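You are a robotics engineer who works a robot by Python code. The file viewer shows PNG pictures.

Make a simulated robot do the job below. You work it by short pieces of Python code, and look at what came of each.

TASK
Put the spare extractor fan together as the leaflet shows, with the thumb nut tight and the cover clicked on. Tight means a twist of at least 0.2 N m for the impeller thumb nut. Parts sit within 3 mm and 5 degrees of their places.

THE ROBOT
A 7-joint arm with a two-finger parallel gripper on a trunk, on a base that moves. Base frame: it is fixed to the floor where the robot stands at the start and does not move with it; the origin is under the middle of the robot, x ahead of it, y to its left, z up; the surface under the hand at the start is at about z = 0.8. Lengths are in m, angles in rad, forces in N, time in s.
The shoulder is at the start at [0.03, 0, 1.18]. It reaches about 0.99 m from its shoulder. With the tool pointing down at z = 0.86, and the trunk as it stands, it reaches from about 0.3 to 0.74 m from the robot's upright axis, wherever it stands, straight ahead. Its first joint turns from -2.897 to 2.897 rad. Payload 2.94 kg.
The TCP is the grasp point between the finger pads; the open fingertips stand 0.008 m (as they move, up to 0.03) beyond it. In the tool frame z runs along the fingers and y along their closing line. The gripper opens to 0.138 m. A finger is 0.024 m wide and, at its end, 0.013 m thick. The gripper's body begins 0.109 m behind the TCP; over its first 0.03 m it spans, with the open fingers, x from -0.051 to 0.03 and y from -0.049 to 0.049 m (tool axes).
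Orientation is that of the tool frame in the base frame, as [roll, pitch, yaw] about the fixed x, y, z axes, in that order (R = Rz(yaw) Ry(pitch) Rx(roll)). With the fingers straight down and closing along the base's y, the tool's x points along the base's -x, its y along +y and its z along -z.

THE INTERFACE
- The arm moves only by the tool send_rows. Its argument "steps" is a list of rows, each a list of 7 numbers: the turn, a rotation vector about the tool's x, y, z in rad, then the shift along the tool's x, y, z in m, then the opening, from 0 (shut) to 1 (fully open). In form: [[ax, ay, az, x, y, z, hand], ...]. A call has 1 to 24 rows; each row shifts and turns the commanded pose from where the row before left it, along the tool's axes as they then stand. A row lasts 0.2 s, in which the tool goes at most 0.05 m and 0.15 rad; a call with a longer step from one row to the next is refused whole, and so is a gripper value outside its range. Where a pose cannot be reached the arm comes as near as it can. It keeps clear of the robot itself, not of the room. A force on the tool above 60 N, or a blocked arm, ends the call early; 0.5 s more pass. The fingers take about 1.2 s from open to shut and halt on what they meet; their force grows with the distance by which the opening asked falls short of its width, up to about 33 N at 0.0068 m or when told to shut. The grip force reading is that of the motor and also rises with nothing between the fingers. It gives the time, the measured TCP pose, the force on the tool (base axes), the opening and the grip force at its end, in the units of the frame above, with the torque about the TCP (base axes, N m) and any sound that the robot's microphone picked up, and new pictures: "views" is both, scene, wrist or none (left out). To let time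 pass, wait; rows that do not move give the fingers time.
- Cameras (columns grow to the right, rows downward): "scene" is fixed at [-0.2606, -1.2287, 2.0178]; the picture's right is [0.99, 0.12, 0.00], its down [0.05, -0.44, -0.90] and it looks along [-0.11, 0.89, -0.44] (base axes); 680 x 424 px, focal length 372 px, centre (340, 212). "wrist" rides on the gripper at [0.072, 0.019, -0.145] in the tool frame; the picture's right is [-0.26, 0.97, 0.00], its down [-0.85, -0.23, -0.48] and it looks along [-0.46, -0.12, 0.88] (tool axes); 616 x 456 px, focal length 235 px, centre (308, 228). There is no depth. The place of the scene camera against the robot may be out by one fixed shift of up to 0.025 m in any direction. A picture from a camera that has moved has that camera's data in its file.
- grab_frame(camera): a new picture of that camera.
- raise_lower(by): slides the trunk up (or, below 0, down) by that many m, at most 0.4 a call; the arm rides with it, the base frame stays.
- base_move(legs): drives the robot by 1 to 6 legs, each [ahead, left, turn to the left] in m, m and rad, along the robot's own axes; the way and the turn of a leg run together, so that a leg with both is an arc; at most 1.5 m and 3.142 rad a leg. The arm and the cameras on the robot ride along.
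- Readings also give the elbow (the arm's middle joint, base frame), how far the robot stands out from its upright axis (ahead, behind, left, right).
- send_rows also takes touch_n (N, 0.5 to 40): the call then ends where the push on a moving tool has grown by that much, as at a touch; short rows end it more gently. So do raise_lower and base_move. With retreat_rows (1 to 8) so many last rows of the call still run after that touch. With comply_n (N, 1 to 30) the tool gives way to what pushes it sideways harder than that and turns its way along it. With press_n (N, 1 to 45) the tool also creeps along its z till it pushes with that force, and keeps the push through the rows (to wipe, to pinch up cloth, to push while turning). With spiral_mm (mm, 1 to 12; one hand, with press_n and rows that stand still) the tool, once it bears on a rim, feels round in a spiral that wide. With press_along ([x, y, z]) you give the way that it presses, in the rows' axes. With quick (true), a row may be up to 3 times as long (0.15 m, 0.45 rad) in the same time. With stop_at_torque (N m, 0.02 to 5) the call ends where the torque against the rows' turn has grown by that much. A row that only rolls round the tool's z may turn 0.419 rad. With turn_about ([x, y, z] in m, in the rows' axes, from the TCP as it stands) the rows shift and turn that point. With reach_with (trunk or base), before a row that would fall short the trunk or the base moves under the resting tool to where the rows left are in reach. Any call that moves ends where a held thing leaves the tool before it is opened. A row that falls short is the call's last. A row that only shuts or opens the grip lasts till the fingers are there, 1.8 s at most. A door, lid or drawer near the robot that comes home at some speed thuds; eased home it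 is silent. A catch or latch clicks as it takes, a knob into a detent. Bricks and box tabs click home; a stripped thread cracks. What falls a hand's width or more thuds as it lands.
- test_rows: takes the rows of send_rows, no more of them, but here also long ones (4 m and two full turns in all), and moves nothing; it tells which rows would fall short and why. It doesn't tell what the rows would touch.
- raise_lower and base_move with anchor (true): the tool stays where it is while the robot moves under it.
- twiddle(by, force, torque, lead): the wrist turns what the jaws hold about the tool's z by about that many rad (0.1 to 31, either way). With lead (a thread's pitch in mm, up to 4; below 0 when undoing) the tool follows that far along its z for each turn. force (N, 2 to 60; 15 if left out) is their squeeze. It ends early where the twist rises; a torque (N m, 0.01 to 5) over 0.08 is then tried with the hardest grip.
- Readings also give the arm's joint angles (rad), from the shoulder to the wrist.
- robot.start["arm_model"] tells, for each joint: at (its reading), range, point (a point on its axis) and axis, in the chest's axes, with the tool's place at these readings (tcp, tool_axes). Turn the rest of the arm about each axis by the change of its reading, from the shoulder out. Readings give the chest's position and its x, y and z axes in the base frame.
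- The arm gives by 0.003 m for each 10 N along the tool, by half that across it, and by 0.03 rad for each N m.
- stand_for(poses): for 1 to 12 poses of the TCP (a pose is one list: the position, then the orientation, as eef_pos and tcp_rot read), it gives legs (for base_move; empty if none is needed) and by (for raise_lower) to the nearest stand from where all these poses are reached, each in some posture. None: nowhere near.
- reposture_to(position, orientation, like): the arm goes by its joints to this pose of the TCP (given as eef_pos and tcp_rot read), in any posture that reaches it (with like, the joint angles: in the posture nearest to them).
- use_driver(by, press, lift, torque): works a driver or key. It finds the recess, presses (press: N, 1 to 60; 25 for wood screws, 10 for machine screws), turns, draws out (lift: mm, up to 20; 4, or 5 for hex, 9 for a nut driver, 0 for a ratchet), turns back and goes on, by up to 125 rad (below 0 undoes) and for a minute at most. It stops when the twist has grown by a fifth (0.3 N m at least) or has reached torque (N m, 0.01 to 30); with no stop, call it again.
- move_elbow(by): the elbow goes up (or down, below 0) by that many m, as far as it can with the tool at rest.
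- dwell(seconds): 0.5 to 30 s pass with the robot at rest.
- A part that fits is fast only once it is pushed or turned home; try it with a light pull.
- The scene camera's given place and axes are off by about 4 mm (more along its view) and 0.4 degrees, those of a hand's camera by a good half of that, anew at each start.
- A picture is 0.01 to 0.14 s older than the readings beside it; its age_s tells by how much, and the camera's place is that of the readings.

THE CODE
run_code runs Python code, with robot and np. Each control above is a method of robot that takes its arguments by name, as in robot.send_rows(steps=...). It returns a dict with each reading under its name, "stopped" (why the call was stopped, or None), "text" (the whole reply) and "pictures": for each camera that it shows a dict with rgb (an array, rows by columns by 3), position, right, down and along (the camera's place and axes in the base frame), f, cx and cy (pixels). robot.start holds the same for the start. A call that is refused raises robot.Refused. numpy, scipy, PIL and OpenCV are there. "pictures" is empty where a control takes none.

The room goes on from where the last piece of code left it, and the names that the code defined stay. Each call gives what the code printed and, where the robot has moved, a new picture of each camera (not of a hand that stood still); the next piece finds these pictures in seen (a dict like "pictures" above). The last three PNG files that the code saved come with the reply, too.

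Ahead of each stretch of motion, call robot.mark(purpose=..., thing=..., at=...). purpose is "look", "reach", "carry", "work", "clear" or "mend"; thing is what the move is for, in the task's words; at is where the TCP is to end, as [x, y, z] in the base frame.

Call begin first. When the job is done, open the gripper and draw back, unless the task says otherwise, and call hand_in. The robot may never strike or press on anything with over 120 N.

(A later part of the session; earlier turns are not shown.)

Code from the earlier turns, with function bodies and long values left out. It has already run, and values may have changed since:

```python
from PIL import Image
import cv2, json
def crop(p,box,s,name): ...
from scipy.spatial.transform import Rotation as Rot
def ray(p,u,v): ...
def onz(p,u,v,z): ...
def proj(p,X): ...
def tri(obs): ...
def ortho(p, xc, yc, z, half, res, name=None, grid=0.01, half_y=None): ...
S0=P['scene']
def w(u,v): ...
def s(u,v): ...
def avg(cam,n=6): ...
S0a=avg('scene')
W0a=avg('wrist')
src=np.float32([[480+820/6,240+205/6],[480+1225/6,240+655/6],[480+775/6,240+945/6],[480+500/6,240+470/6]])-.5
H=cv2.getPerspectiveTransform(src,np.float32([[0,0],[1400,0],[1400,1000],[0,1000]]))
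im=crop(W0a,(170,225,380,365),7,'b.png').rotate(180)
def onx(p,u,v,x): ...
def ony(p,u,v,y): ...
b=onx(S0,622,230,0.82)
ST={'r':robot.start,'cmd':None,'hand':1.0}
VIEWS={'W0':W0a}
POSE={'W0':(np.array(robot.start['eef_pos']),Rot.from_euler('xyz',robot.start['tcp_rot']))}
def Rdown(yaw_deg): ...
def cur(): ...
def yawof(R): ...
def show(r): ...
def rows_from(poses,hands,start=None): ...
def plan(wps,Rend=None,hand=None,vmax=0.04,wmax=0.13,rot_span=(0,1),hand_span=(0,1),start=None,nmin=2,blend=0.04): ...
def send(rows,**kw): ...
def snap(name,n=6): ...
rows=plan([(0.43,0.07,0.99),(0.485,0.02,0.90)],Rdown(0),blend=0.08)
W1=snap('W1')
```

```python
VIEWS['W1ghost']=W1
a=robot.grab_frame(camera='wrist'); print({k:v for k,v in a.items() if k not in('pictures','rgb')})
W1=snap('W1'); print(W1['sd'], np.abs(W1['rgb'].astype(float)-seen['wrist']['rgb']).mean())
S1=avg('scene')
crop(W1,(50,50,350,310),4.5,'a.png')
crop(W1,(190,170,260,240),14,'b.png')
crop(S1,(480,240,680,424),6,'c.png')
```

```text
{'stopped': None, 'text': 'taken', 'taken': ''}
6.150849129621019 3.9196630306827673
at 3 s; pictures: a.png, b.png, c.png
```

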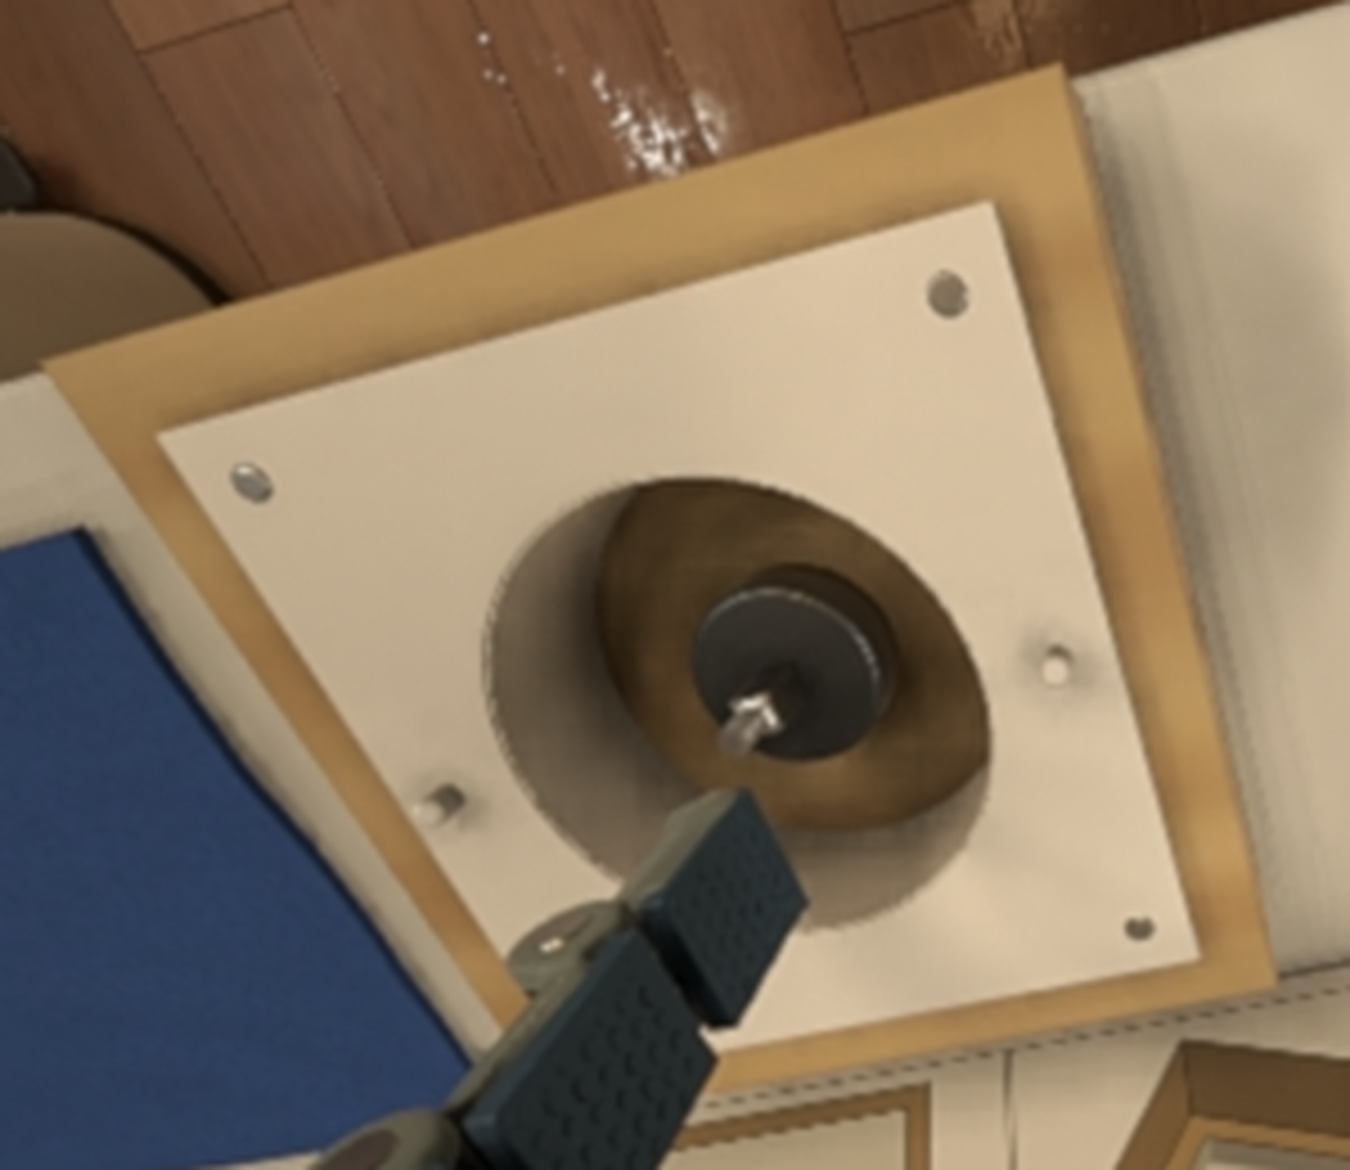

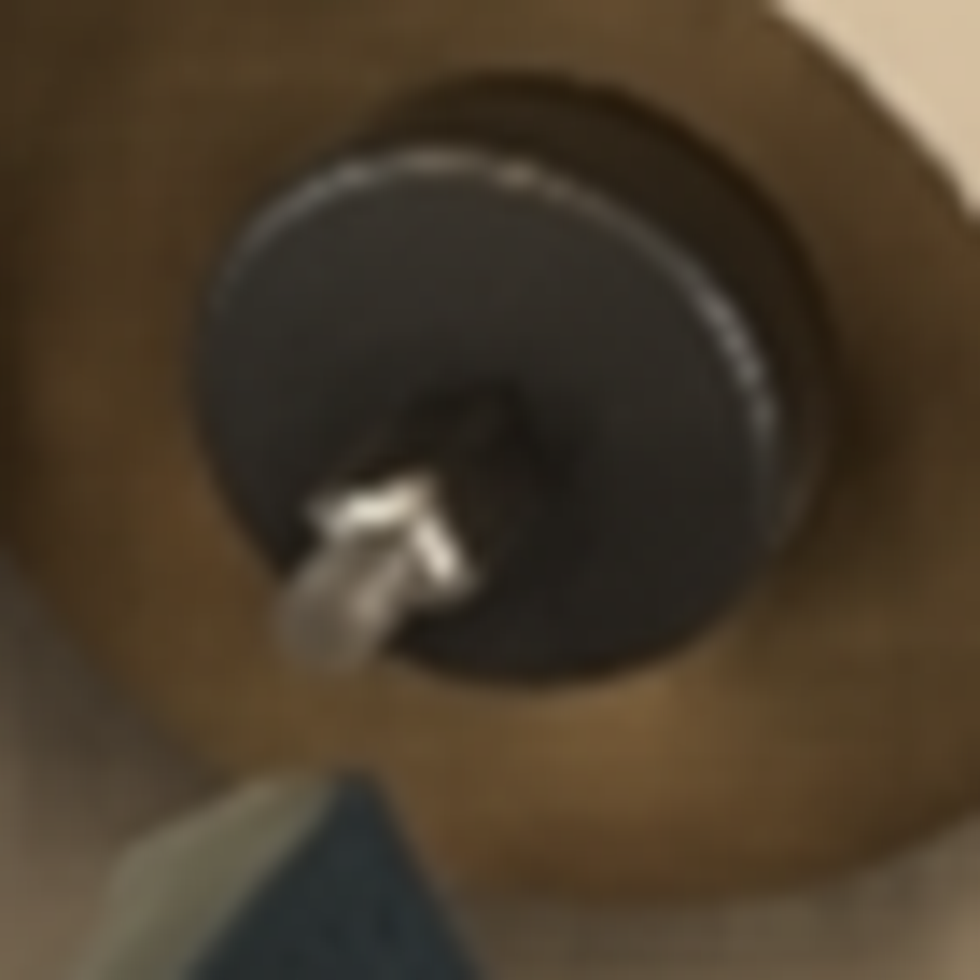

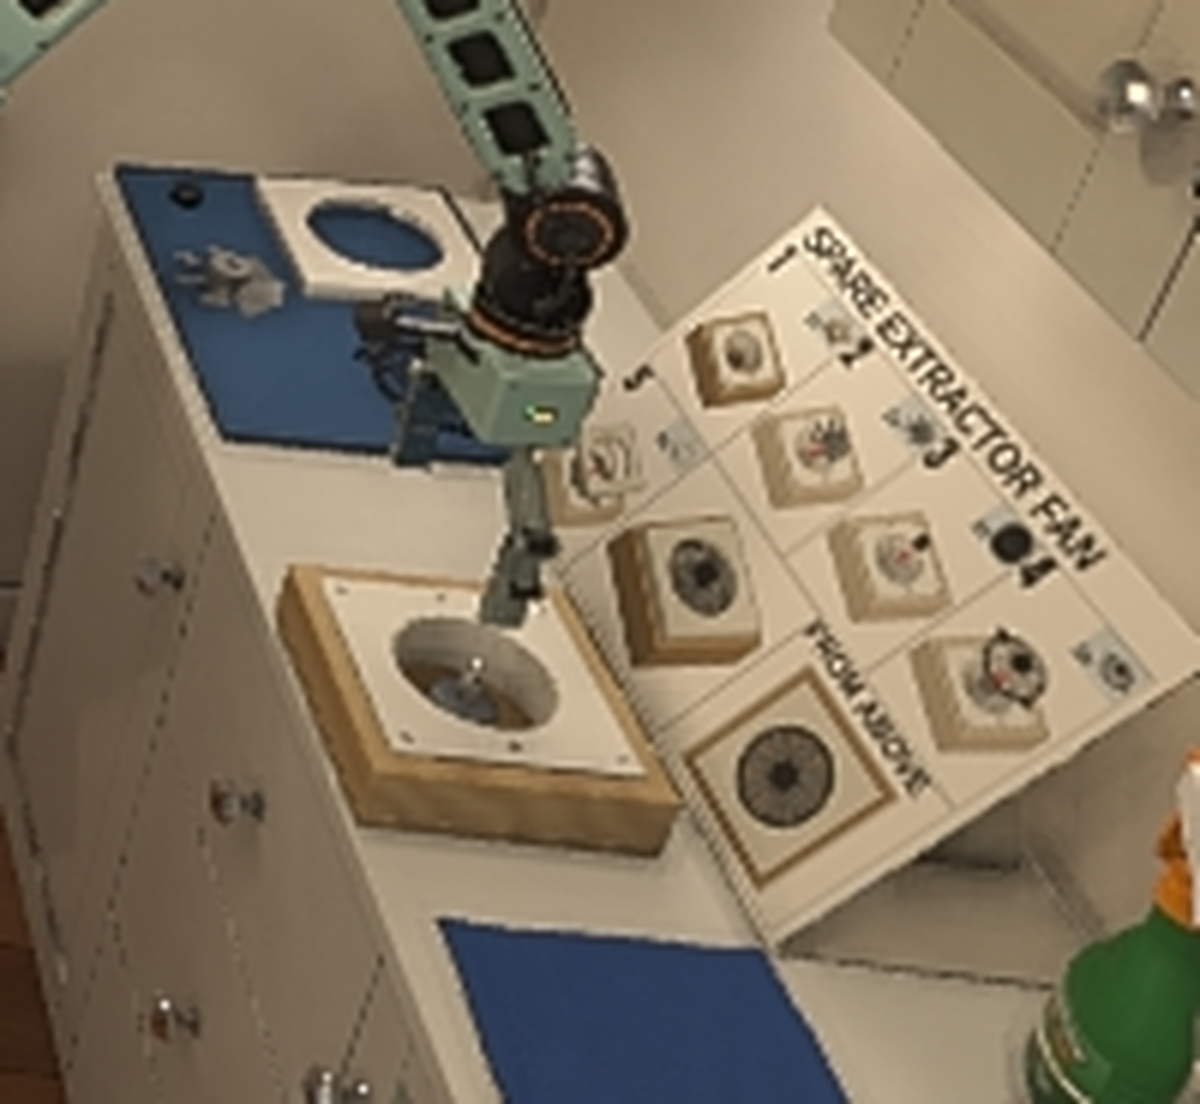

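```python
from scipy.ndimage import map_coordinates, gaussian_filter
from scipy.optimize import least_squares
def edge_pts(p,uv,nrm,chan,rng=3.0,sign=0):
    img=chan(p['rgb'].astype(float)); out=[];st=[]
    ts=np.arange(-rng,rng+.01,.1)
    for q,n in zip(uv,nrm):
        pts=q[None]+ts[:,None]*n[None]
        v=map_coordinates(img,[pts[:,1],pts[:,0]],order=3,mode='nearest',prefilter=True) if False else map_coordinates(img,[pts[:,1],pts[:,0]],order=1,mode='nearest')
        g=np.gradient(gaussian_filter(v,5))*10
        g=np.abs(g) if sign==0 else g*sign
        i=np.argmax(g); 
        lo,hi=max(0,i-12),min(len(ts),i+13); wv=np.clip(g[lo:hi]-0.5*g[i],0,None)
        t=(ts[lo:hi]*wv).sum()/(wv.sum()+1e-9)
        out.append(q+t*n); st.append(g[i])
    return np.array(out),np.array(st)
def line_edge(p,a,b,chan,n=30,rng=3,t0=.08,t1=.92,sign=0):
    a=np.array(a,float);b=np.array(b,float);d=(b-a)/np.linalg.norm(b-a);nr=np.array([-d[1],d[0]])
    uv=a+np.linspace(t0,t1,n)[:,None]*(b-a)
    return edge_pts(p,uv,np.tile(nr,(n,1)),chan,rng,sign)
def fitline(pts):
    m=pts.mean(0);u,sv,vt=np.linalg.svd(pts-m);n=vt[1];return np.r_[n,-n@m],(pts-m)@n
def inter(l1,l2):
    x=np.cross(l1,l2);return x[:2]/x[2]
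blue=lambda a:a[...,2]; grey=lambda a:a.mean(-1)
def quad(p,c,spans=None,chan=blue):
    L=[]
    for i in range(4):
        t0,t1=(spans or {}).get(i,(.08,.92))
        pts,st=line_edge(p,c[i],c[(i+1)%4],chan,t0=t0,t1=t1); l,r=fitline(pts); L.append(l); print('  edge',i,'rms %.2f'%r.std())
    return np.array([inter(L[i-1],L[i]) for i in range(4)])
c0=np.array([(788,168),(102,325),(363,915),(960,797)])/9+[190,140]-.5
c1=np.array([(993,202),(158,435),(590,1072),(1200,958)])/4.5+[50,50]-.5
q0=quad(W0a,c0);q1=quad(W1,c1,{1:(.05,.75),2:(.3,.95)})
print(q0,q1)
for z in (0.845,0.85,0.855,0.86,0.865):
    for p,q in((W0a,q0),(W1,q1)):
        X=np.array([onz(p,*u,z) for u in q]); e=np.roll(X,-1,0)-X
        print(z,np.round(X.mean(0),4),np.round(np.linalg.norm(e,axis=1),4),np.round(np.degrees(np.arctan2(e[:,1],e[:,0])),1))
pts,st=line_edge(W1,(292,67),(520,2),blue,rng=4);print(np.round(fitline(pts)[1],2))
```

```text
edge 0 rms 0.09
  edge 1 rms 0.03
  edge 2 rms 0.04
  edge 3 rms 0.06
  edge 0 rms 0.05
  edge 1 rms 0.04
  edge 2 rms 0.05
  edge 3 rms 0.07
[[276.83312144 158.15186004]
 [200.68058379 175.42529721]
 [229.87156835 241.13244465]
 [296.29690932 228.18179102]] [[270.08273081  93.95844226]
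 [ 83.77743344 146.00784554]
 [178.6781624  288.97323055]
 [316.36787901 262.72144366]]
0.845 [0.4768 0.0232 0.845 ] [0.1534 0.1532 0.1535 0.1531] [-92.8  -2.7  87.2 177.3]
0.845 [ 0.4778 -0.0697  0.845 ] [0.1575 0.1572 0.1575 0.1574] [-91.8  -1.7  88.2 178.3]
0.85 [0.4751 0.025  0.85  ] [0.1517 0.1515 0.1518 0.1514] [-92.8  -2.7  87.2 177.3]
0.85 [ 0.4761 -0.067   0.85  ] [0.1536 0.1532 0.1535 0.1534] [-91.8  -1.7  88.2 178.3]
0.855 [0.4735 0.0268 0.855 ] [0.15   0.1498 0.1501 0.1497] [-92.8  -2.7  87.2 177.3]
0.855 [ 0.4745 -0.0643  0.855 ] [0.1496 0.1492 0.1496 0.1495] [-91.8  -1.7  88.2 178.3]
0.86 [0.4718 0.0286 0.86  ] [0.1483 0.1481 0.1483 0.148 ] [-92.8  -2.7  87.2 177.3]
0.86 [ 0.4729 -0.0616  0.86  ] [0.1456 0.1453 0.1456 0.1455] [-91.8  -1.7  88.2 178.3]
0.865 [0.4701 0.0304 0.865 ] [0.1466 0.1464 0.1466 0.1463] [-92.8  -2.7  87.2 177.3]
0.865 [ 0.4712 -0.0589  0.865 ] [0.1417 0.1413 0.1416 0.1415] [-91.8  -1.7  88.2 178.3]
[-0.08 -0.03 -0.01 -0.01 -0.   -0.03  0.01  0.1   0.1   0.06  0.06  0.08
  0.1   0.13  0.03  0.01  0.01 -0.1   0.05 -0.41 -0.48 -0.02  0.02  0.03
  0.05  0.02  0.1   0.08  0.02  0.11]
at 3 s; pictures: none, as the robot has not moved
```

```python
ZP=0.8545
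X=np.array([onz(W1,*u,ZP) for u in q1]);HC=X.mean(0);HY=-1.8;print(HC)
def zon_axis(p,u,v,xy):
    o,d=ray(p,u,v); t=((np.array(xy[:2])-o[:2])@d[:2])/(d[:2]@d[:2]); X=o+t*d; return round(X[2],4),np.round((X[:2]-xy[:2])*1000,1)
f=lambda u,v:(190+u/14-.5,170+v/14-.5)
print('stud top',zon_axis(W1,*f(328,622),HC));print('sq top',zon_axis(W1,*f(388,548),HC));print('motor',zon_axis(W1,*f(490,425),HC))
g=lambda u,v:(50+u/4.5-.5,50+v/4.5-.5)
def H(x,y,z): # housing frame -> base
    a=np.radians(HY); return np.array([HC[0]+x*np.cos(a)-y*np.sin(a),HC[1]+x*np.sin(a)+y*np.cos(a),z])
def Hinv(X):
    a=np.radians(HY); d=X-HC; return np.round([d[0]*np.cos(a)+d[1]*np.sin(a),-d[0]*np.sin(a)+d[1]*np.cos(a),X[2]],4)
for z in (0.8545,0.858,0.862,0.866):
    print(z,'pegs',Hinv(onz(W1,*g(1056,670),z)),Hinv(onz(W1,*g(430,810),z)))
print('screws',[Hinv(onz(W1,*g(*u),ZP)) for u in [(947,294),(251,482),(1140,928)]])
print('wood',[Hinv(onz(W1,*g(*u),0.851)) for u in [(1062,63),(42,362),(1277,987)]])
ortho(W1,HC[0],HC[1],ZP,0.1,0.0002,'a.png',0.02)
ortho(W1,HC[0],HC[1],0.843,0.025,0.00005,'b.png',0.005)
ortho(W0a,0.47,0.42,0.835,0.06,0.00012,'c.png',0.01)
```

```text
[ 0.47465246 -0.06454059  0.8545    ]
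stud top (np.float64(0.8592), array([-0.1, -0.1]))
sq top (np.float64(0.848), array([-0.2, -0.1]))
motor (np.float64(0.8267), array([-0.2, -0.1]))
0.8545 pegs [0.002  0.0629 0.8545] [ 0.0018 -0.0698  0.8545]
0.858 pegs [8.00e-04 6.36e-02 8.58e-01] [ 5.00e-04 -6.66e-02  8.58e-01]
0.862 pegs [-6.00e-04  6.43e-02  8.62e-01] [-0.0009 -0.063   0.862 ]
0.866 pegs [-0.002   0.0651  0.866 ] [-0.0023 -0.0594  0.866 ]
screws [array([-0.0641,  0.0637,  0.8545]), array([-0.064 , -0.064 ,  0.8545]), array([0.0636, 0.064 , 0.8545])]
wood [array([-0.0898,  0.09  ,  0.851 ]), array([-0.0895, -0.0889,  0.851 ]), array([0.0891, 0.0899, 0.851 ])]
at 3 s; pictures: a.png, b.png, c.png
```

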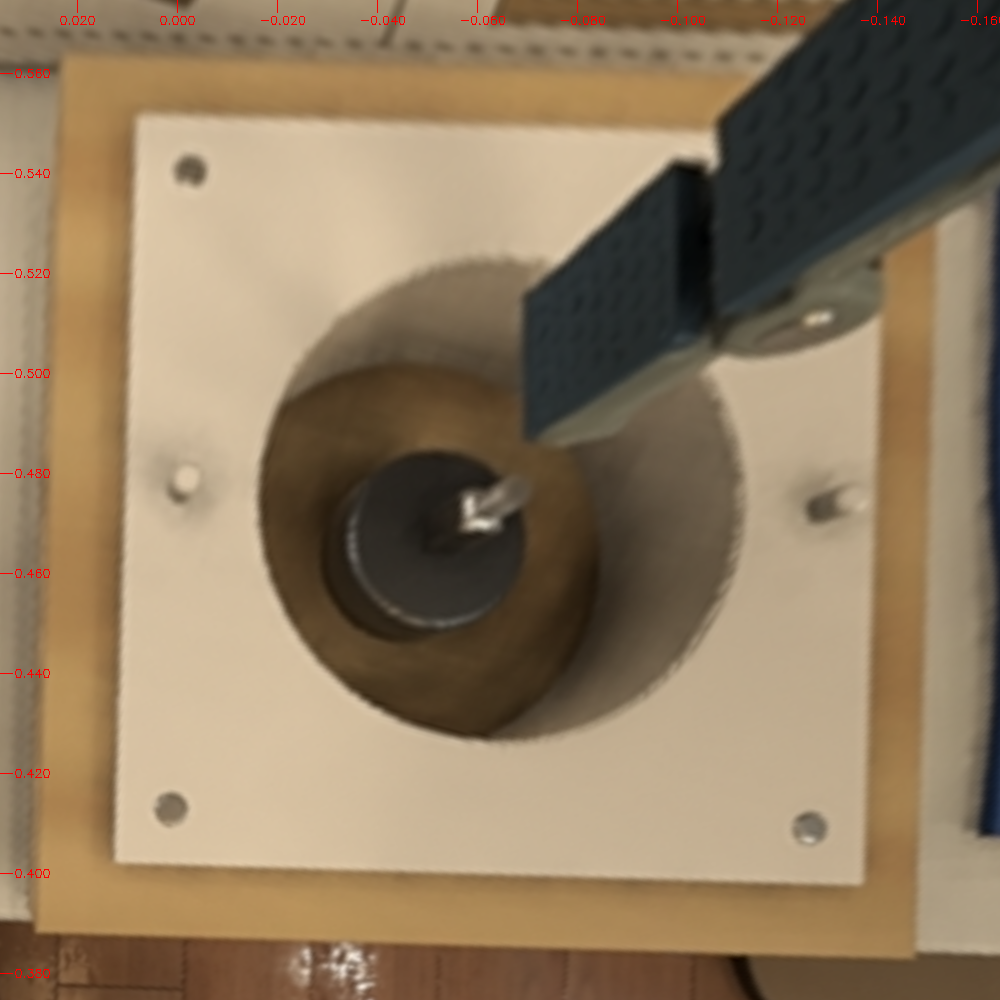

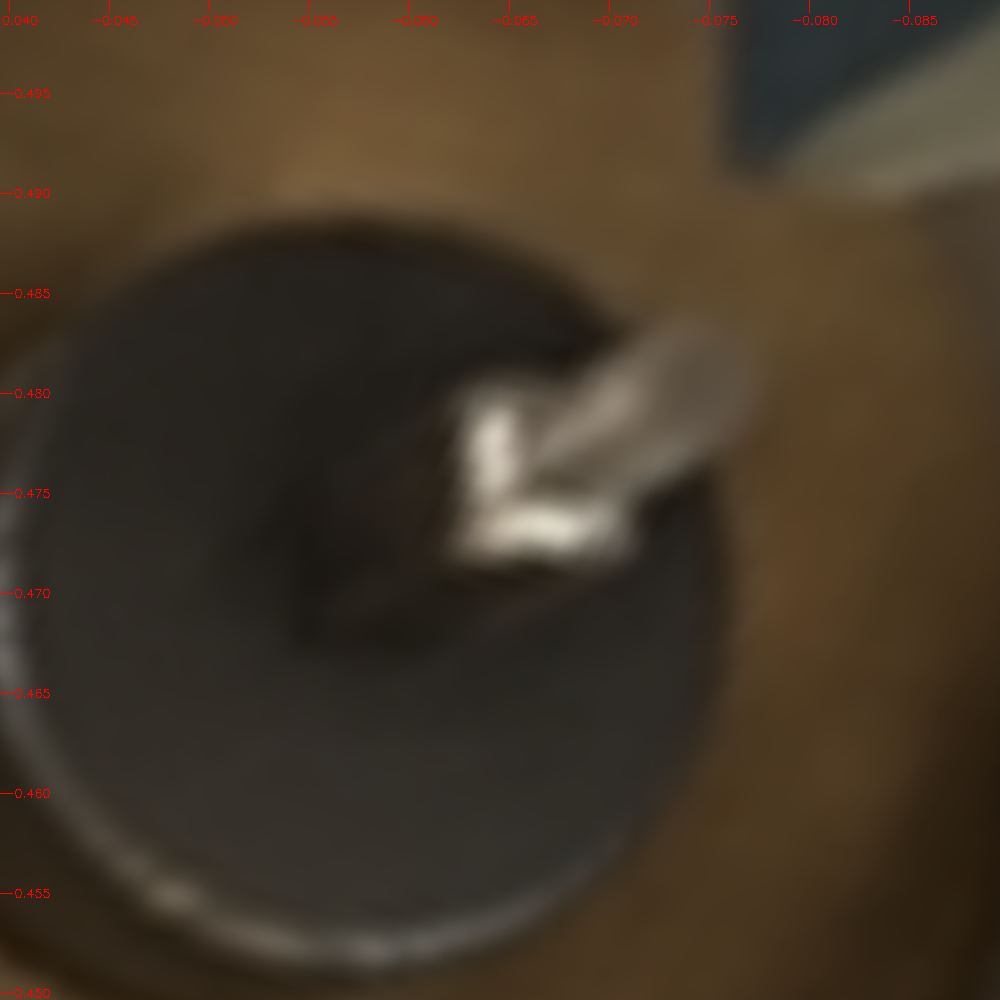

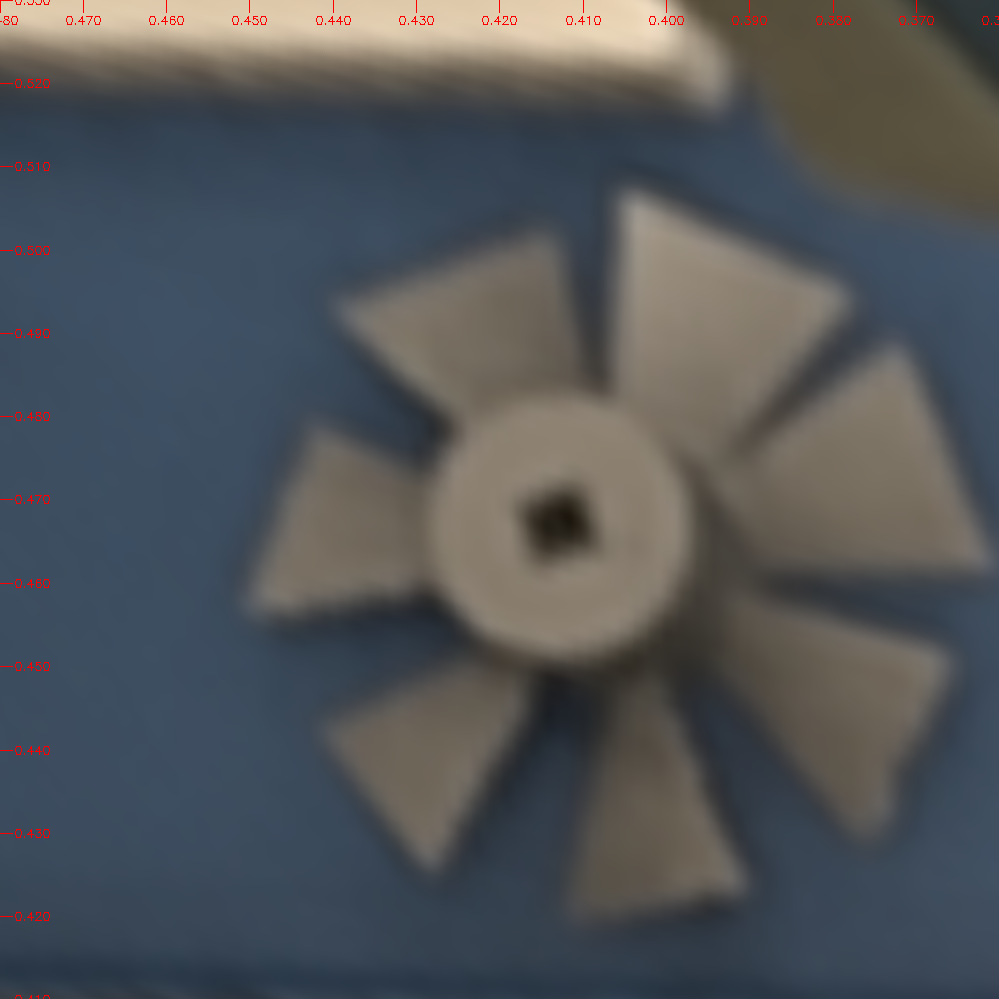

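```python
def totool(name,X):
    p,R=POSE[name]; return R.inv().apply(np.asarray(X)-p)
def toolcam(name):
    p,R=POSE[name];v=VIEWS[name];q=dict(v)
    q['position']=R.inv().apply(v['position']-p)
    for k in('right','down','along'):q[k]=R.inv().apply(v[k])
    return q
tc=toolcam('W1');print({k:np.round(tc[k],4) for k in('position','right','down','along')})
print('tip R',ony(tc,408.5,176,0.0689),ony(tc,410.5,207,0.0689),'tip L',ony(tc,215.5,225,-0.0689),ony(tc,229,250,-0.0689))
tgt=(0.467,0.412,0.885)
rows=plan([(0.475,0.2,0.92),(0.467,0.39,0.92),tgt],Rdown(20),hand=0.45,hand_span=(0.2,0.9),blend=0.08)
print(len(rows),robot.test_rows(steps=rows)['text'])
robot.mark(purpose='reach',thing='impeller',at=[0.467,0.412,0.85])
send(rows)
W2=snap('W2')
crop(W2,(200,100,460,320),5,'a.png')
```

```text
{'position': array([ 0.0708,  0.0185, -0.1451]), 'right': array([-2.621e-01,  9.651e-01, -5.000e-04]), 'down': array([-0.8482, -0.2305, -0.4769]), 'along': array([-0.4604, -0.1246,  0.879 ])}
tip R [0.01350447 0.0689     0.00137159] [-0.00866623  0.0689      0.00161985] tip L [ 0.01037678 -0.0689      0.00921435] [-0.01313516 -0.0689      0.00992886]
13 every row is in reach
t 5.8 pos [0.4686 0.4117 0.8858] yaw 20.09 zax [ 0.     0.002 -1.   ] F [-0.8, 1.2, 0.6] M [0.03, 0.03, 0.0] w 0.0625 gf 0.0 stop None
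    joint angles: [-0.915, 0.969, -0.264, 1.326, 0.283, 0.88, 0.23] | joints allow a turn about the tool's z of: [3.142, -3.84]
at 6 s; pictures: scene, wrist, a.png
```

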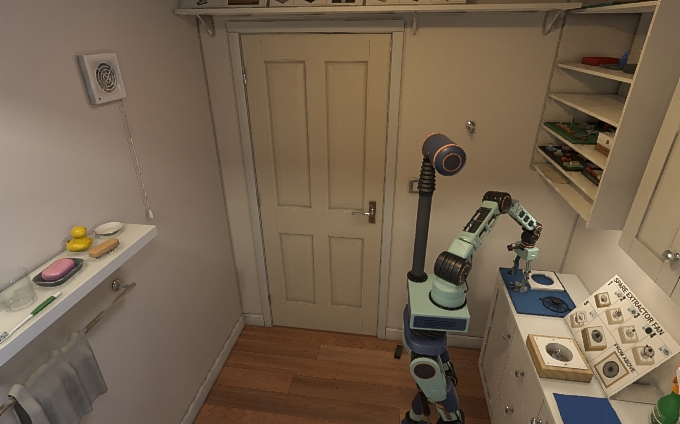

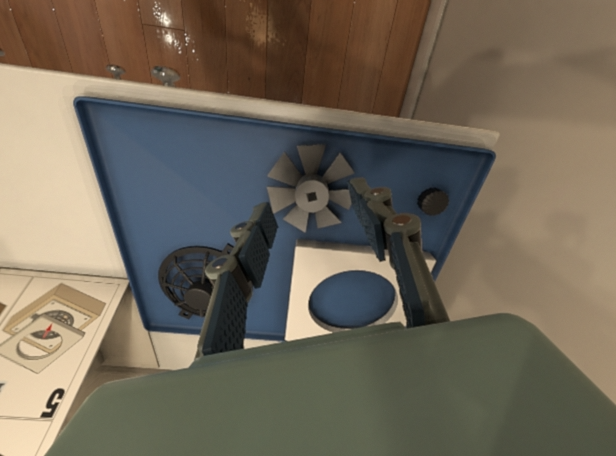

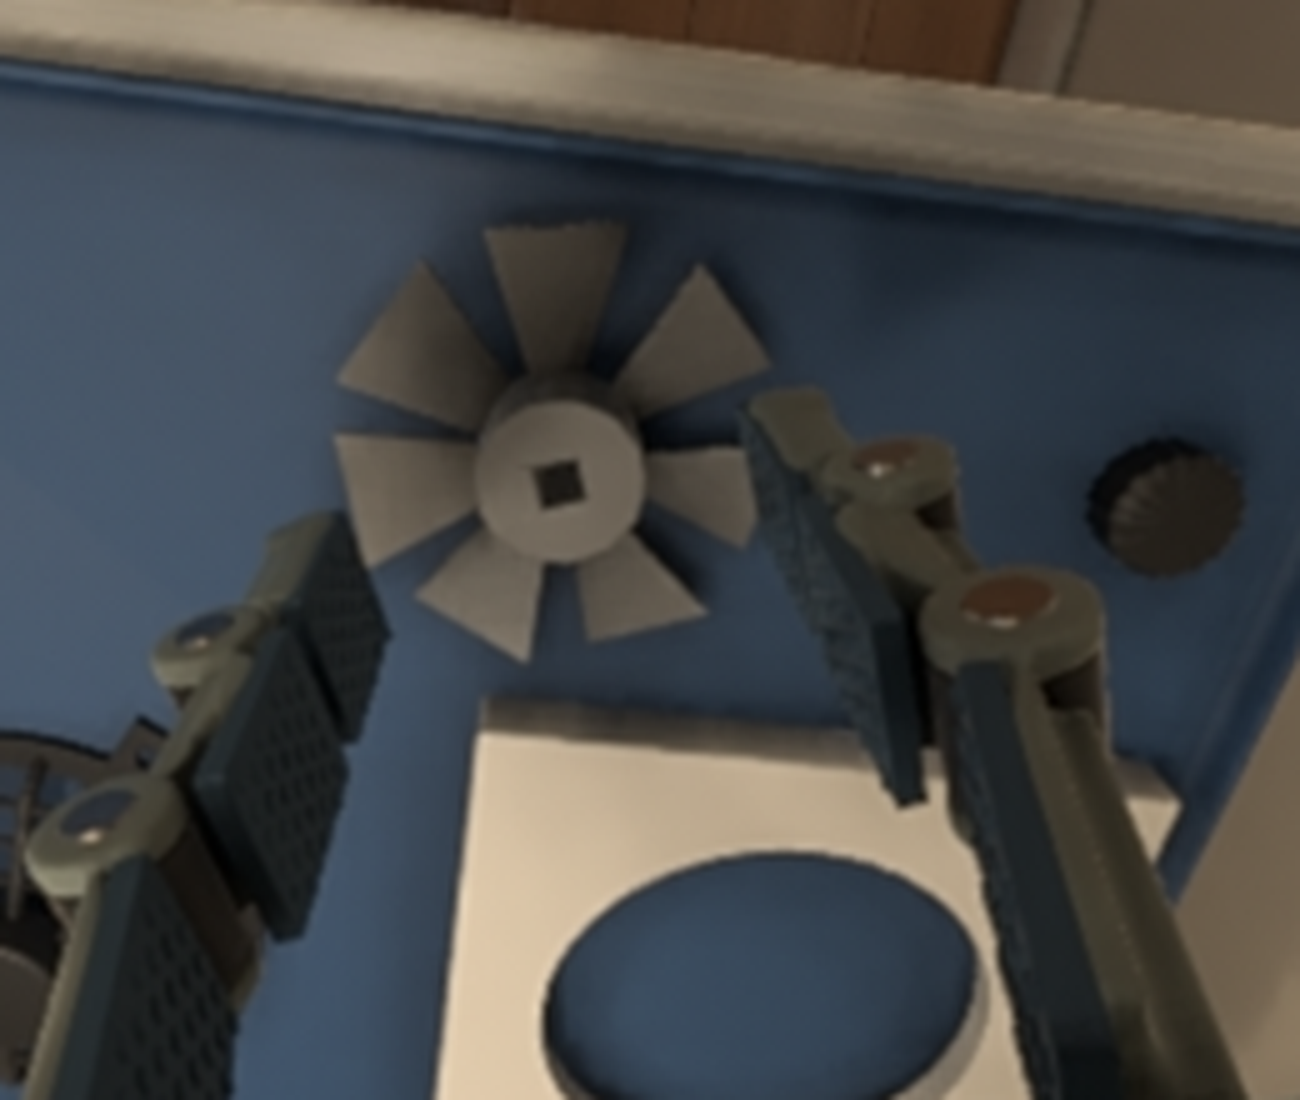

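```python
for n in('W0','W1','W2'):
    tc=toolcam(n);print(n,{k:np.round(tc[k],4) for k in('position','right','down','along')})
print(seen['wrist']['position'],W2['position'])
def circ(p,c,z,r,chan=grey,rng=2.5,angs=None,sign=0,it=3,pr=True):
    c=np.array(c[:2],float)
    angs=np.radians(np.arange(0,360,6)) if angs is None else np.radians(angs)
    for k in range(it):
        U=np.stack([np.cos(angs),np.sin(angs),0*angs],1)
        X=np.r_[c,z]+r*U; uv=proj(p,X); T=proj(p,X+1e-4*np.cross([0,0,1],U))-uv
        nr=np.stack([T[:,1],-T[:,0]],1); nr/=np.linalg.norm(nr,axis=1)[:,None]
        nr*=np.sign(((proj(p,X+1e-4*U)-uv)*nr).sum(1))[:,None]
        pts,st=edge_pts(p,uv,nr,chan,rng,sign)
        Y=np.array([onz(p,*u,z)[:2] for u in pts])
        so=least_squares(lambda a:(np.linalg.norm(Y-a[:2],axis=1)-a[2])*1000,[*c,r],loss='soft_l1',f_scale=.15)
        c=so.x[:2];r=so.x[2]
    if pr: print('circle z',z,np.round(c,4),'dia %.4f'%(2*r),'med res mm %.2f'%np.median(np.abs(so.fun)))
    return c,r
h2=lambda u,v:(W2,200+u/5-.5,100+v/5-.5)
o0=lambda px,py:(W0a,*proj(W0a,[0.53-py*0.00012,0.48-px*0.00012,0.835]))
print('hole',tri([h2(560,484),o0(558,524)]))
for a,b in [((484,230),(748,887)),((628,220),(570,922)),((700,260),(434,875)),((772,364),(322,736)),((424,260),(872,850)),((337,382),(953,657)),((334,435),(992,570)),((370,570),(900,340)),((416,597),(853,297)),((528,662),(622,187)),((590,642),(553,230)),((708,613),(333,303))]:
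    print(*tri([h2(*a),o0(*b)]))
for z in (0.826,0.829,0.832,0.835):
    circ(W2,onz(*h2(560,482),z),z,0.015,sign=-1); circ(W0a,onz(*o0(558,524),z),z,0.016,sign=-1)
ortho(W2,0.467,0.415,0.831,0.025,0.00005,'a.png',0.005)
tc=toolcam('W2');print('tips',ony(tc,*h2(741,412)[1:],0.03125),ony(tc,*h2(346,512)[1:],-0.03125),ony(tc,*h2(391,634)[1:],-0.03125))
```

```text
W0 {'position': array([ 0.0728,  0.0192, -0.146 ]), 'right': array([-0.2624,  0.9649, -0.0016]), 'down': array([-0.8484, -0.2314, -0.4762]), 'along': array([-0.4599, -0.1236,  0.8794])}
W1 {'position': array([ 0.0708,  0.0185, -0.1451]), 'right': array([-2.621e-01,  9.651e-01, -5.000e-04]), 'down': array([-0.8482, -0.2305, -0.4769]), 'along': array([-0.4604, -0.1246,  0.879 ])}
W2 {'position': array([ 0.0717,  0.0205, -0.1459]), 'right': array([-2.613e-01,  9.653e-01, -3.000e-04]), 'down': array([-0.8481, -0.2298, -0.4774]), 'along': array([-0.4608, -0.1245,  0.8788])}
[0.3942 0.4061 1.0317] [0.3942 0.4061 1.0317]
hole (array([0.46984907, 0.41620349, 0.82916843]), [array([-0.1, -1. ]), array([0.1, 0.5])])
[0.4290298  0.39940782 0.81438706] [array([ 0.2, -1.4]), array([-0. ,  0.7])]
[0.42614504 0.42518164 0.80727095] [array([ 0.3, -1.4]), array([-0.1,  0.7])]
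[0.43039228 0.43796445 0.8159099 ] [array([ 0.3, -1.5]), array([-0. ,  0.8])]
[0.44897058 0.45494639 0.8109541 ] [array([ 0.2, -1.4]), array([0.1, 0.7])]
[0.43649889 0.38823121 0.80402237] [array([ 0.2, -1.9]), array([0. , 0.9])]
[0.45798326 0.37362796 0.81525448] [array([-0. , -1.6]), array([0.1, 0.8])]
[0.47112591 0.3718348  0.80739322] [array([-0.1, -1.5]), array([0.2, 0.7])]
[0.49693526 0.38029856 0.81526407] [array([-0.1, -0.8]), array([0.1, 0.4])]
[0.50513616 0.38917452 0.80863039] [array([-0.2, -1.1]), array([0.2, 0.5])]
[0.51470756 0.41384856 0.81761182] [array([-0.1, -0.3]), array([0.1, 0.1])]
[0.51299788 0.42691093 0.80910621] [array([-0.2, -0.7]), array([0.2, 0.3])]
[0.49998563 0.449522   0.81809164] [array([-0.1, -0.2]), array([0. , 0.1])]
circle z 0.826 [0.472  0.4165] dia 0.0316 med res mm 0.17
circle z 0.826 [0.4694 0.4173] dia 0.0320 med res mm 0.14
circle z 0.829 [0.4709 0.4163] dia 0.0311 med res mm 0.17
circle z 0.829 [0.4685 0.4158] dia 0.0318 med res mm 0.14
circle z 0.832 [0.4698 0.4162] dia 0.0306 med res mm 0.16
circle z 0.832 [0.4676 0.4143] dia 0.0316 med res mm 0.14
circle z 0.835 [0.4686 0.416 ] dia 0.0302 med res mm 0.16
circle z 0.835 [0.4667 0.4128] dia 0.0313 med res mm 0.14
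tips [ 0.02814901  0.03125    -0.02106854] [ 0.00737981 -0.03125     0.03943431] [-0.01655193 -0.03125     0.03888145]
at 6 s; pictures: a.png
```

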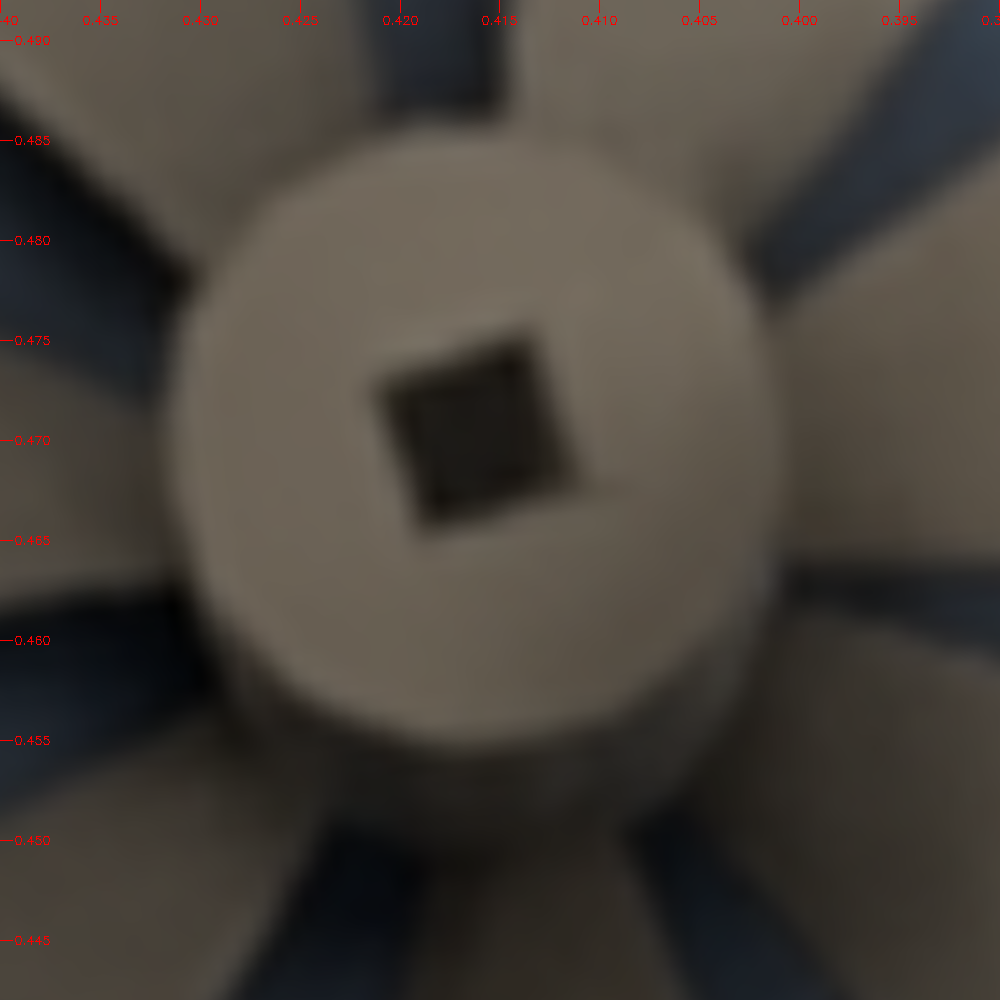

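```python
ortho(W0a,0.55,0.36,0.806,0.17,0.0004,'a.png',0.05,0.25)
ortho(W2,0.55,0.36,0.806,0.17,0.0004,'b.png',0.05,0.25)
ortho(W1,0.55,0.2,0.806,0.17,0.0004,'c.png',0.05,0.25)
```

```text
at 6 s; pictures: a.png, b.png, c.png
```

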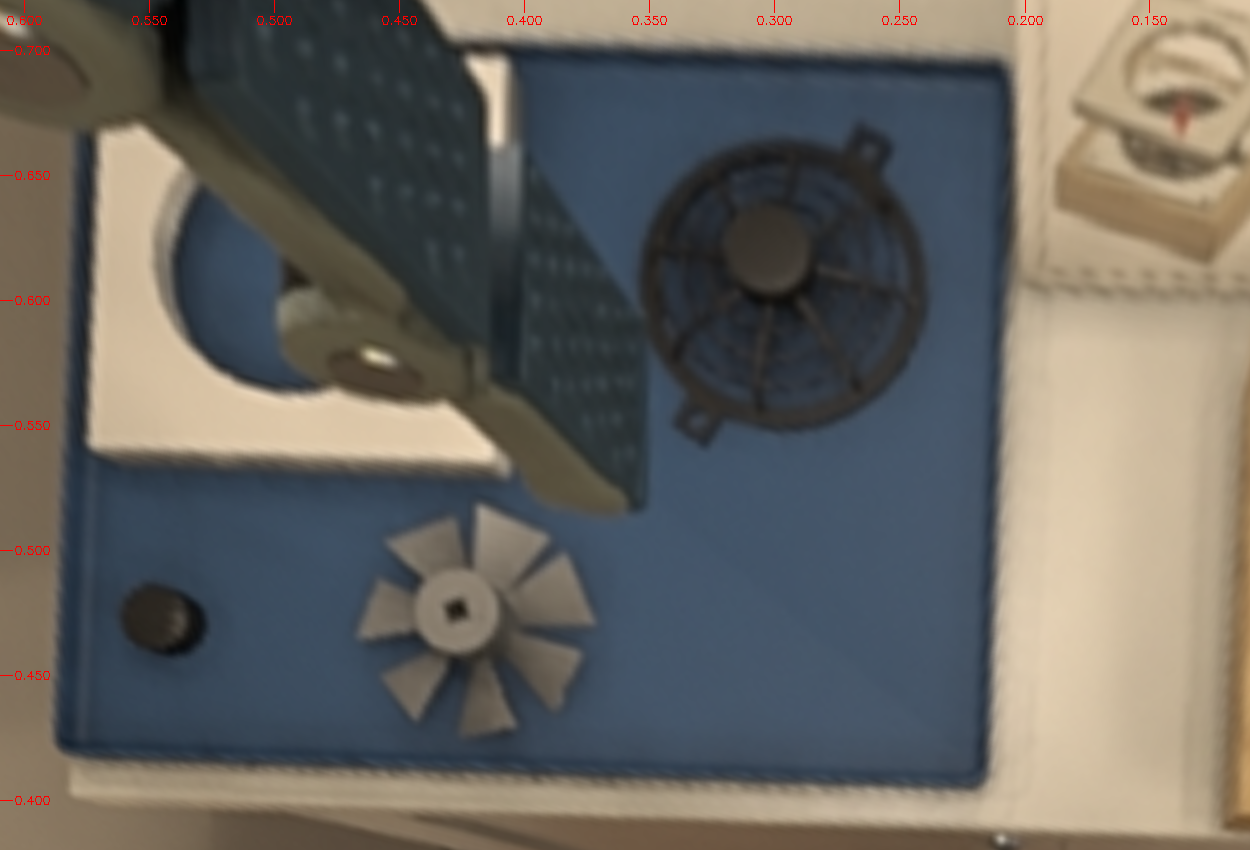

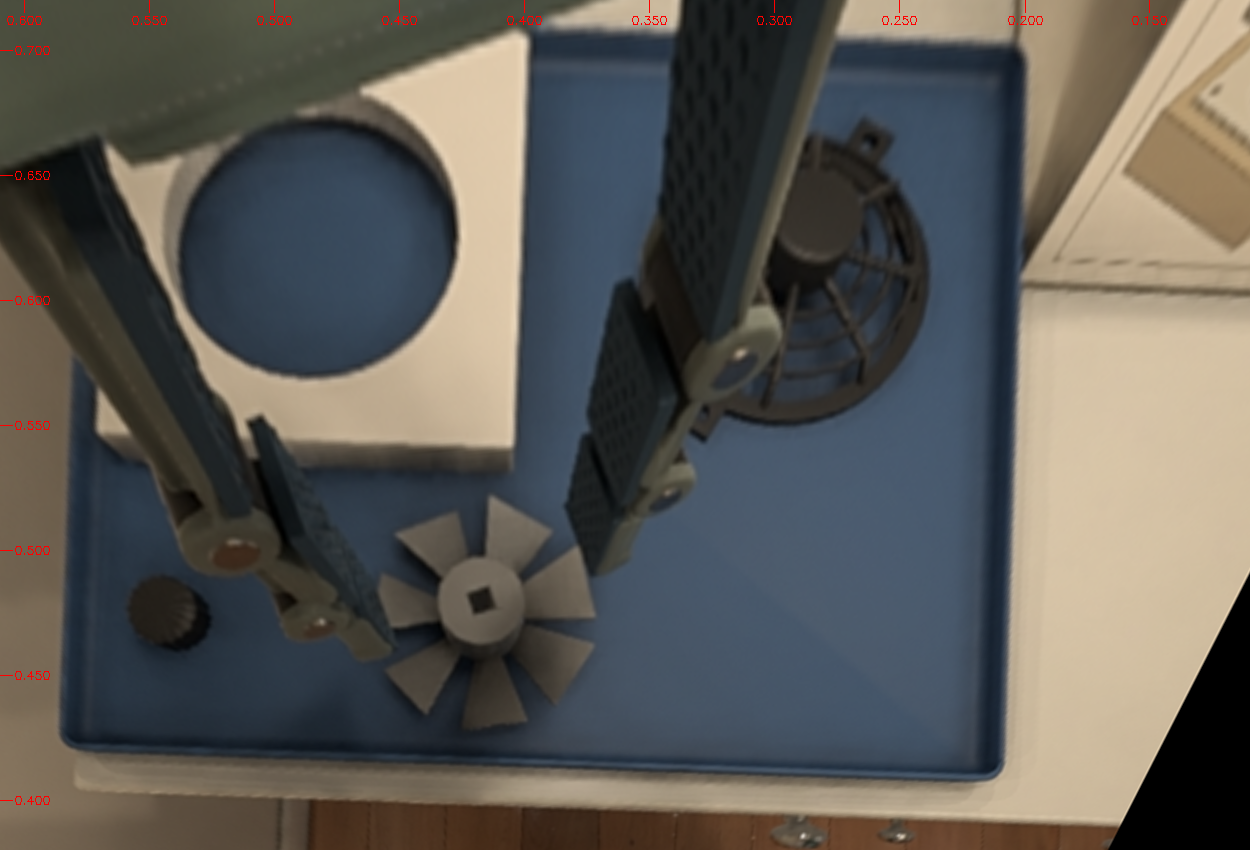

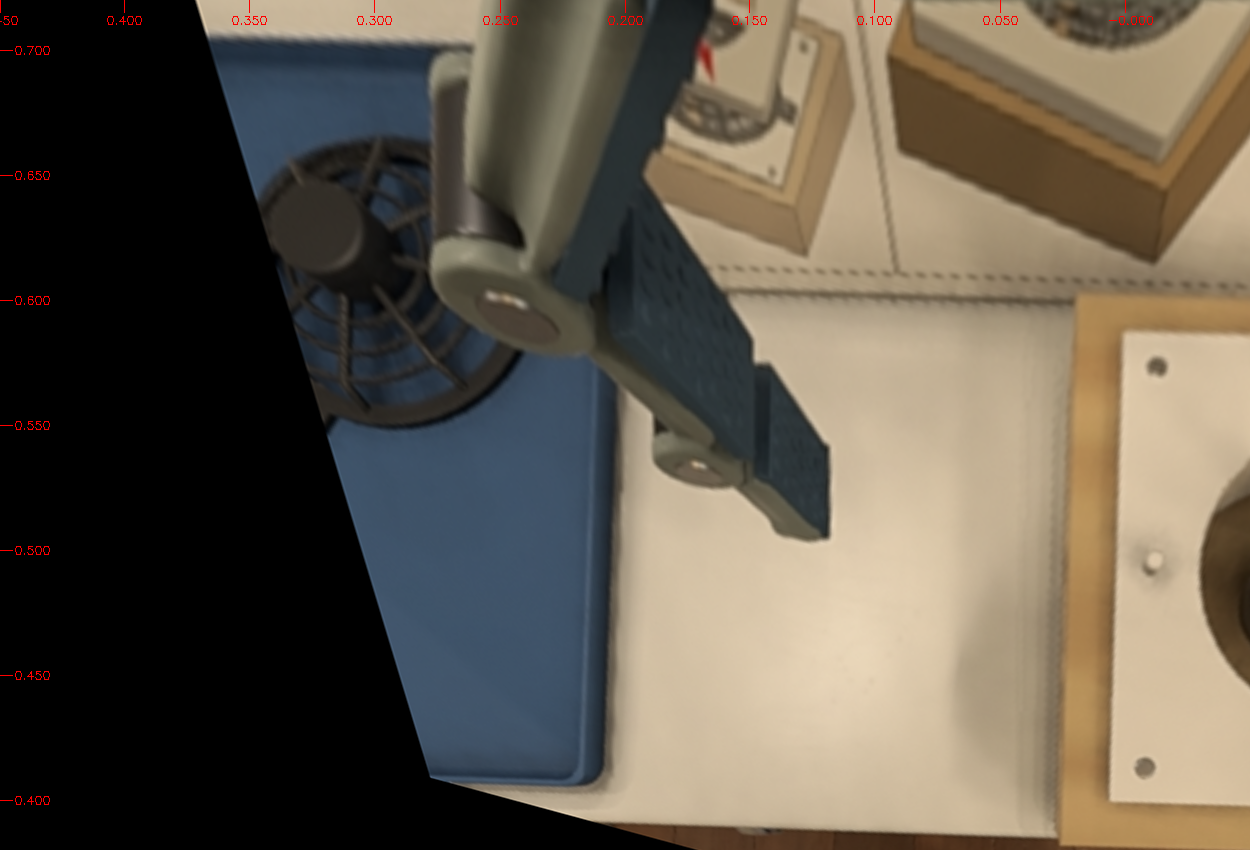

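```python
CAMT=np.array([0.072,0.019,-0.145])
def camR(p): return np.stack([p['right'],p['down'],p['along']],1)
RC=Rot.from_matrix([camR(toolcam(n)) for n in('W0','W1','W2')]).mean().as_matrix()  # cam->tool
def toolpose(p):
    Rt=Rot.from_matrix(camR(p)@RC.T); return np.array(p['position'])-Rt.apply(CAMT),Rt
def corr(p,c,e=np.zeros(6)):
    tp,Rt=toolpose(p); Rt=Rot.from_rotvec(e[3:])*Rt; tp=tp+e[:3]
    M=(Rt*Rot.from_rotvec(c[3:])).as_matrix()@RC
    q=dict(p);q['position']=tp+Rt.apply(CAMT+c[:3]);q['right'],q['down'],q['along']=M.T; return q
def intool(p,c):
    M=Rot.from_rotvec(c[3:]).as_matrix()@RC
    q=dict(p);q['position']=CAMT+c[:3];q['right'],q['down'],q['along']=M.T; return q
def O(n,px,py,xc=0.55,yc=0.36): return (n,*proj(VIEWS[n],[xc+0.17-py*0.0004,yc+0.25-px*0.0004,0.806]))
def N2(u,v): return ('W2',*h2(u,v)[1:])
def N0(u,v): return ('W0',*o0(u,v)[1:])
TR=[[N2(560,484),N0(558,524)]]+[[N2(*a),N0(*b)] for a,b in [((484,230),(748,887)),((628,220),(570,922)),((700,260),(434,875)),((772,364),(322,736)),((424,260),(872,850)),((337,382),(953,657)),((334,435),(992,570)),((370,570),(900,340)),((416,597),(853,297)),((528,662),(622,187)),((590,642),(553,230)),((708,613),(333,303))]]
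TR+=[[O('W0',766,248),O('W2',819,214),O('W1',316,226,yc=.2)],
 [O('W0',870,150),O('W2',872,140)],[O('W0',705,447),O('W2',705,441)],
 [O('W0',761,412),O('W2',766,408),O('W1',367,409,yc=.2)],
 [O('W0',859,390),O('W2',866,386),O('W1',466,388,yc=.2)],
 [O('W0',88,447),O('W2',96,433)],[O('W0',510,56),O('W2',530,28)],[O('W0',153,617),O('W2',162,609)],
 [O('W0',1215,261),O('W2',1236,249),O('W1',806,256,yc=.2)],[O('W0',1058,208),O('W2',1124,172)]]
FING=[('W1',0.1378,[(408.5,176,1,1),(410.5,207,-1,1),(215.5,225,1,-1),(229,250,-1,-1)]),('W2',0.0625,[(*h2(741,412)[1:],1,1),(*h2(346,512)[1:],1,-1),(*h2(391,634)[1:],-1,-1)])]
def BA(TR,FING,pr=True):
    names=sorted({o[0] for t in TR for o in t})
    X0=[tri([(VIEWS[n],u,v) for n,u,v in t])[0] for t in TR]
    nf=len(FING);nv=len(names)
    def res(a):
        c=a[:6];zt=a[6:6+nf];E=a[6+nf:6+nf+6*nv].reshape(-1,6);X=a[6+nf+6*nv:].reshape(-1,3)
        cams={n:corr(VIEWS[n],c,e) for n,e in zip(names,E)}
        r=[c[:3]/0.002,c[3:]/0.004,(E[:,:3]/0.0004).ravel(),(E[:,3:]/0.001).ravel(),[(zt[0]-0.008)/0.001]]
        for t,x in zip(TR,X):
            for n,u,v in t: r.append((proj(cams[n],x)-[u,v])/0.4)
        for (n,wd,L),z in zip(FING,zt):
            q=intool(VIEWS[n],c)
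            for u,v,sx,sy in L: r.append((proj(q,[sx*0.012,sy*wd/2,z])-[u,v])/0.6)
        return np.concatenate(r)
    a0=np.r_[np.zeros(6),np.full(nf,.02),np.zeros(6*nv),np.ravel(X0)]
    so=least_squares(res,a0,x_scale=0.001,loss='soft_l1')
    a=so.x;sd=np.sqrt(np.diag(np.linalg.inv(so.jac.T@so.jac)))
    if pr:
        print('t mm',np.round(a[:3]*1e3,2),np.round(sd[:3]*1e3,2),'r deg',np.round(np.degrees(a[3:6]),2),np.round(np.degrees(sd[3:6]),2),'tips',np.round(a[6:6+nf],4),'rms',so.fun.std())
        print(np.round(a[6+nf:6+nf+6*nv].reshape(-1,6)*1e3,2))
    return a[:6],a[6+nf+6*nv:].reshape(-1,3)
CAL,XX=BA(TR,FING);print(np.round(XX,4))
for n in('W0','W1','W2'):print(n,np.round(toolpose(VIEWS[n])[0],4),POSE[n][0])
```

```text
t mm [-0.04 -1.86  1.43] [0.57 0.48 1.11] r deg [ 0.07 -0.42  0.18] [0.11 0.15 0.13] tips [0.0077 0.0267] rms 0.5329200531061187
[[ 0.12 -0.21 -0.11 -0.51 -0.17 -0.34]
 [ 0.04  0.03  0.21  0.26 -0.17  0.06]
 [-0.17  0.17 -0.09  0.21  0.21 -0.11]]
[[0.4748 0.4151 0.8232]
 [0.4329 0.3978 0.8096]
 [0.4302 0.424  0.802 ]
 [0.4347 0.4372 0.8102]
 [0.4541 0.455  0.8036]
 [0.4408 0.3865 0.7994]
 [0.4624 0.3717 0.8107]
 [0.4759 0.3698 0.8026]
 [0.5019 0.3783 0.8101]
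 [0.5107 0.3874 0.8032]
 [0.5204 0.4125 0.8115]
 [0.5193 0.4261 0.8023]
 [0.5062 0.4495 0.8103]
 [0.6112 0.2932 0.829 ]
 [0.666  0.2586 0.8055]
 [0.5471 0.3254 0.8028]
 [0.5595 0.3015 0.8048]
 [0.5677 0.2616 0.8051]
 [0.5399 0.5596 0.8198]
 [0.6925 0.3962 0.8196]
 [0.4746 0.5364 0.8171]
 [0.6146 0.1224 0.8124]
 [0.6268 0.1828 0.8283]]
W0 [0.3995 0.1654 1.1504] [0.4004 0.1651 1.1494]
W1 [0.4848 0.0181 0.8985] [0.4836 0.0187 0.8984]
W2 [0.4685 0.4132 0.8868] [0.4686 0.4117 0.8858]
at 6 s; pictures: none, as the robot has not moved
```

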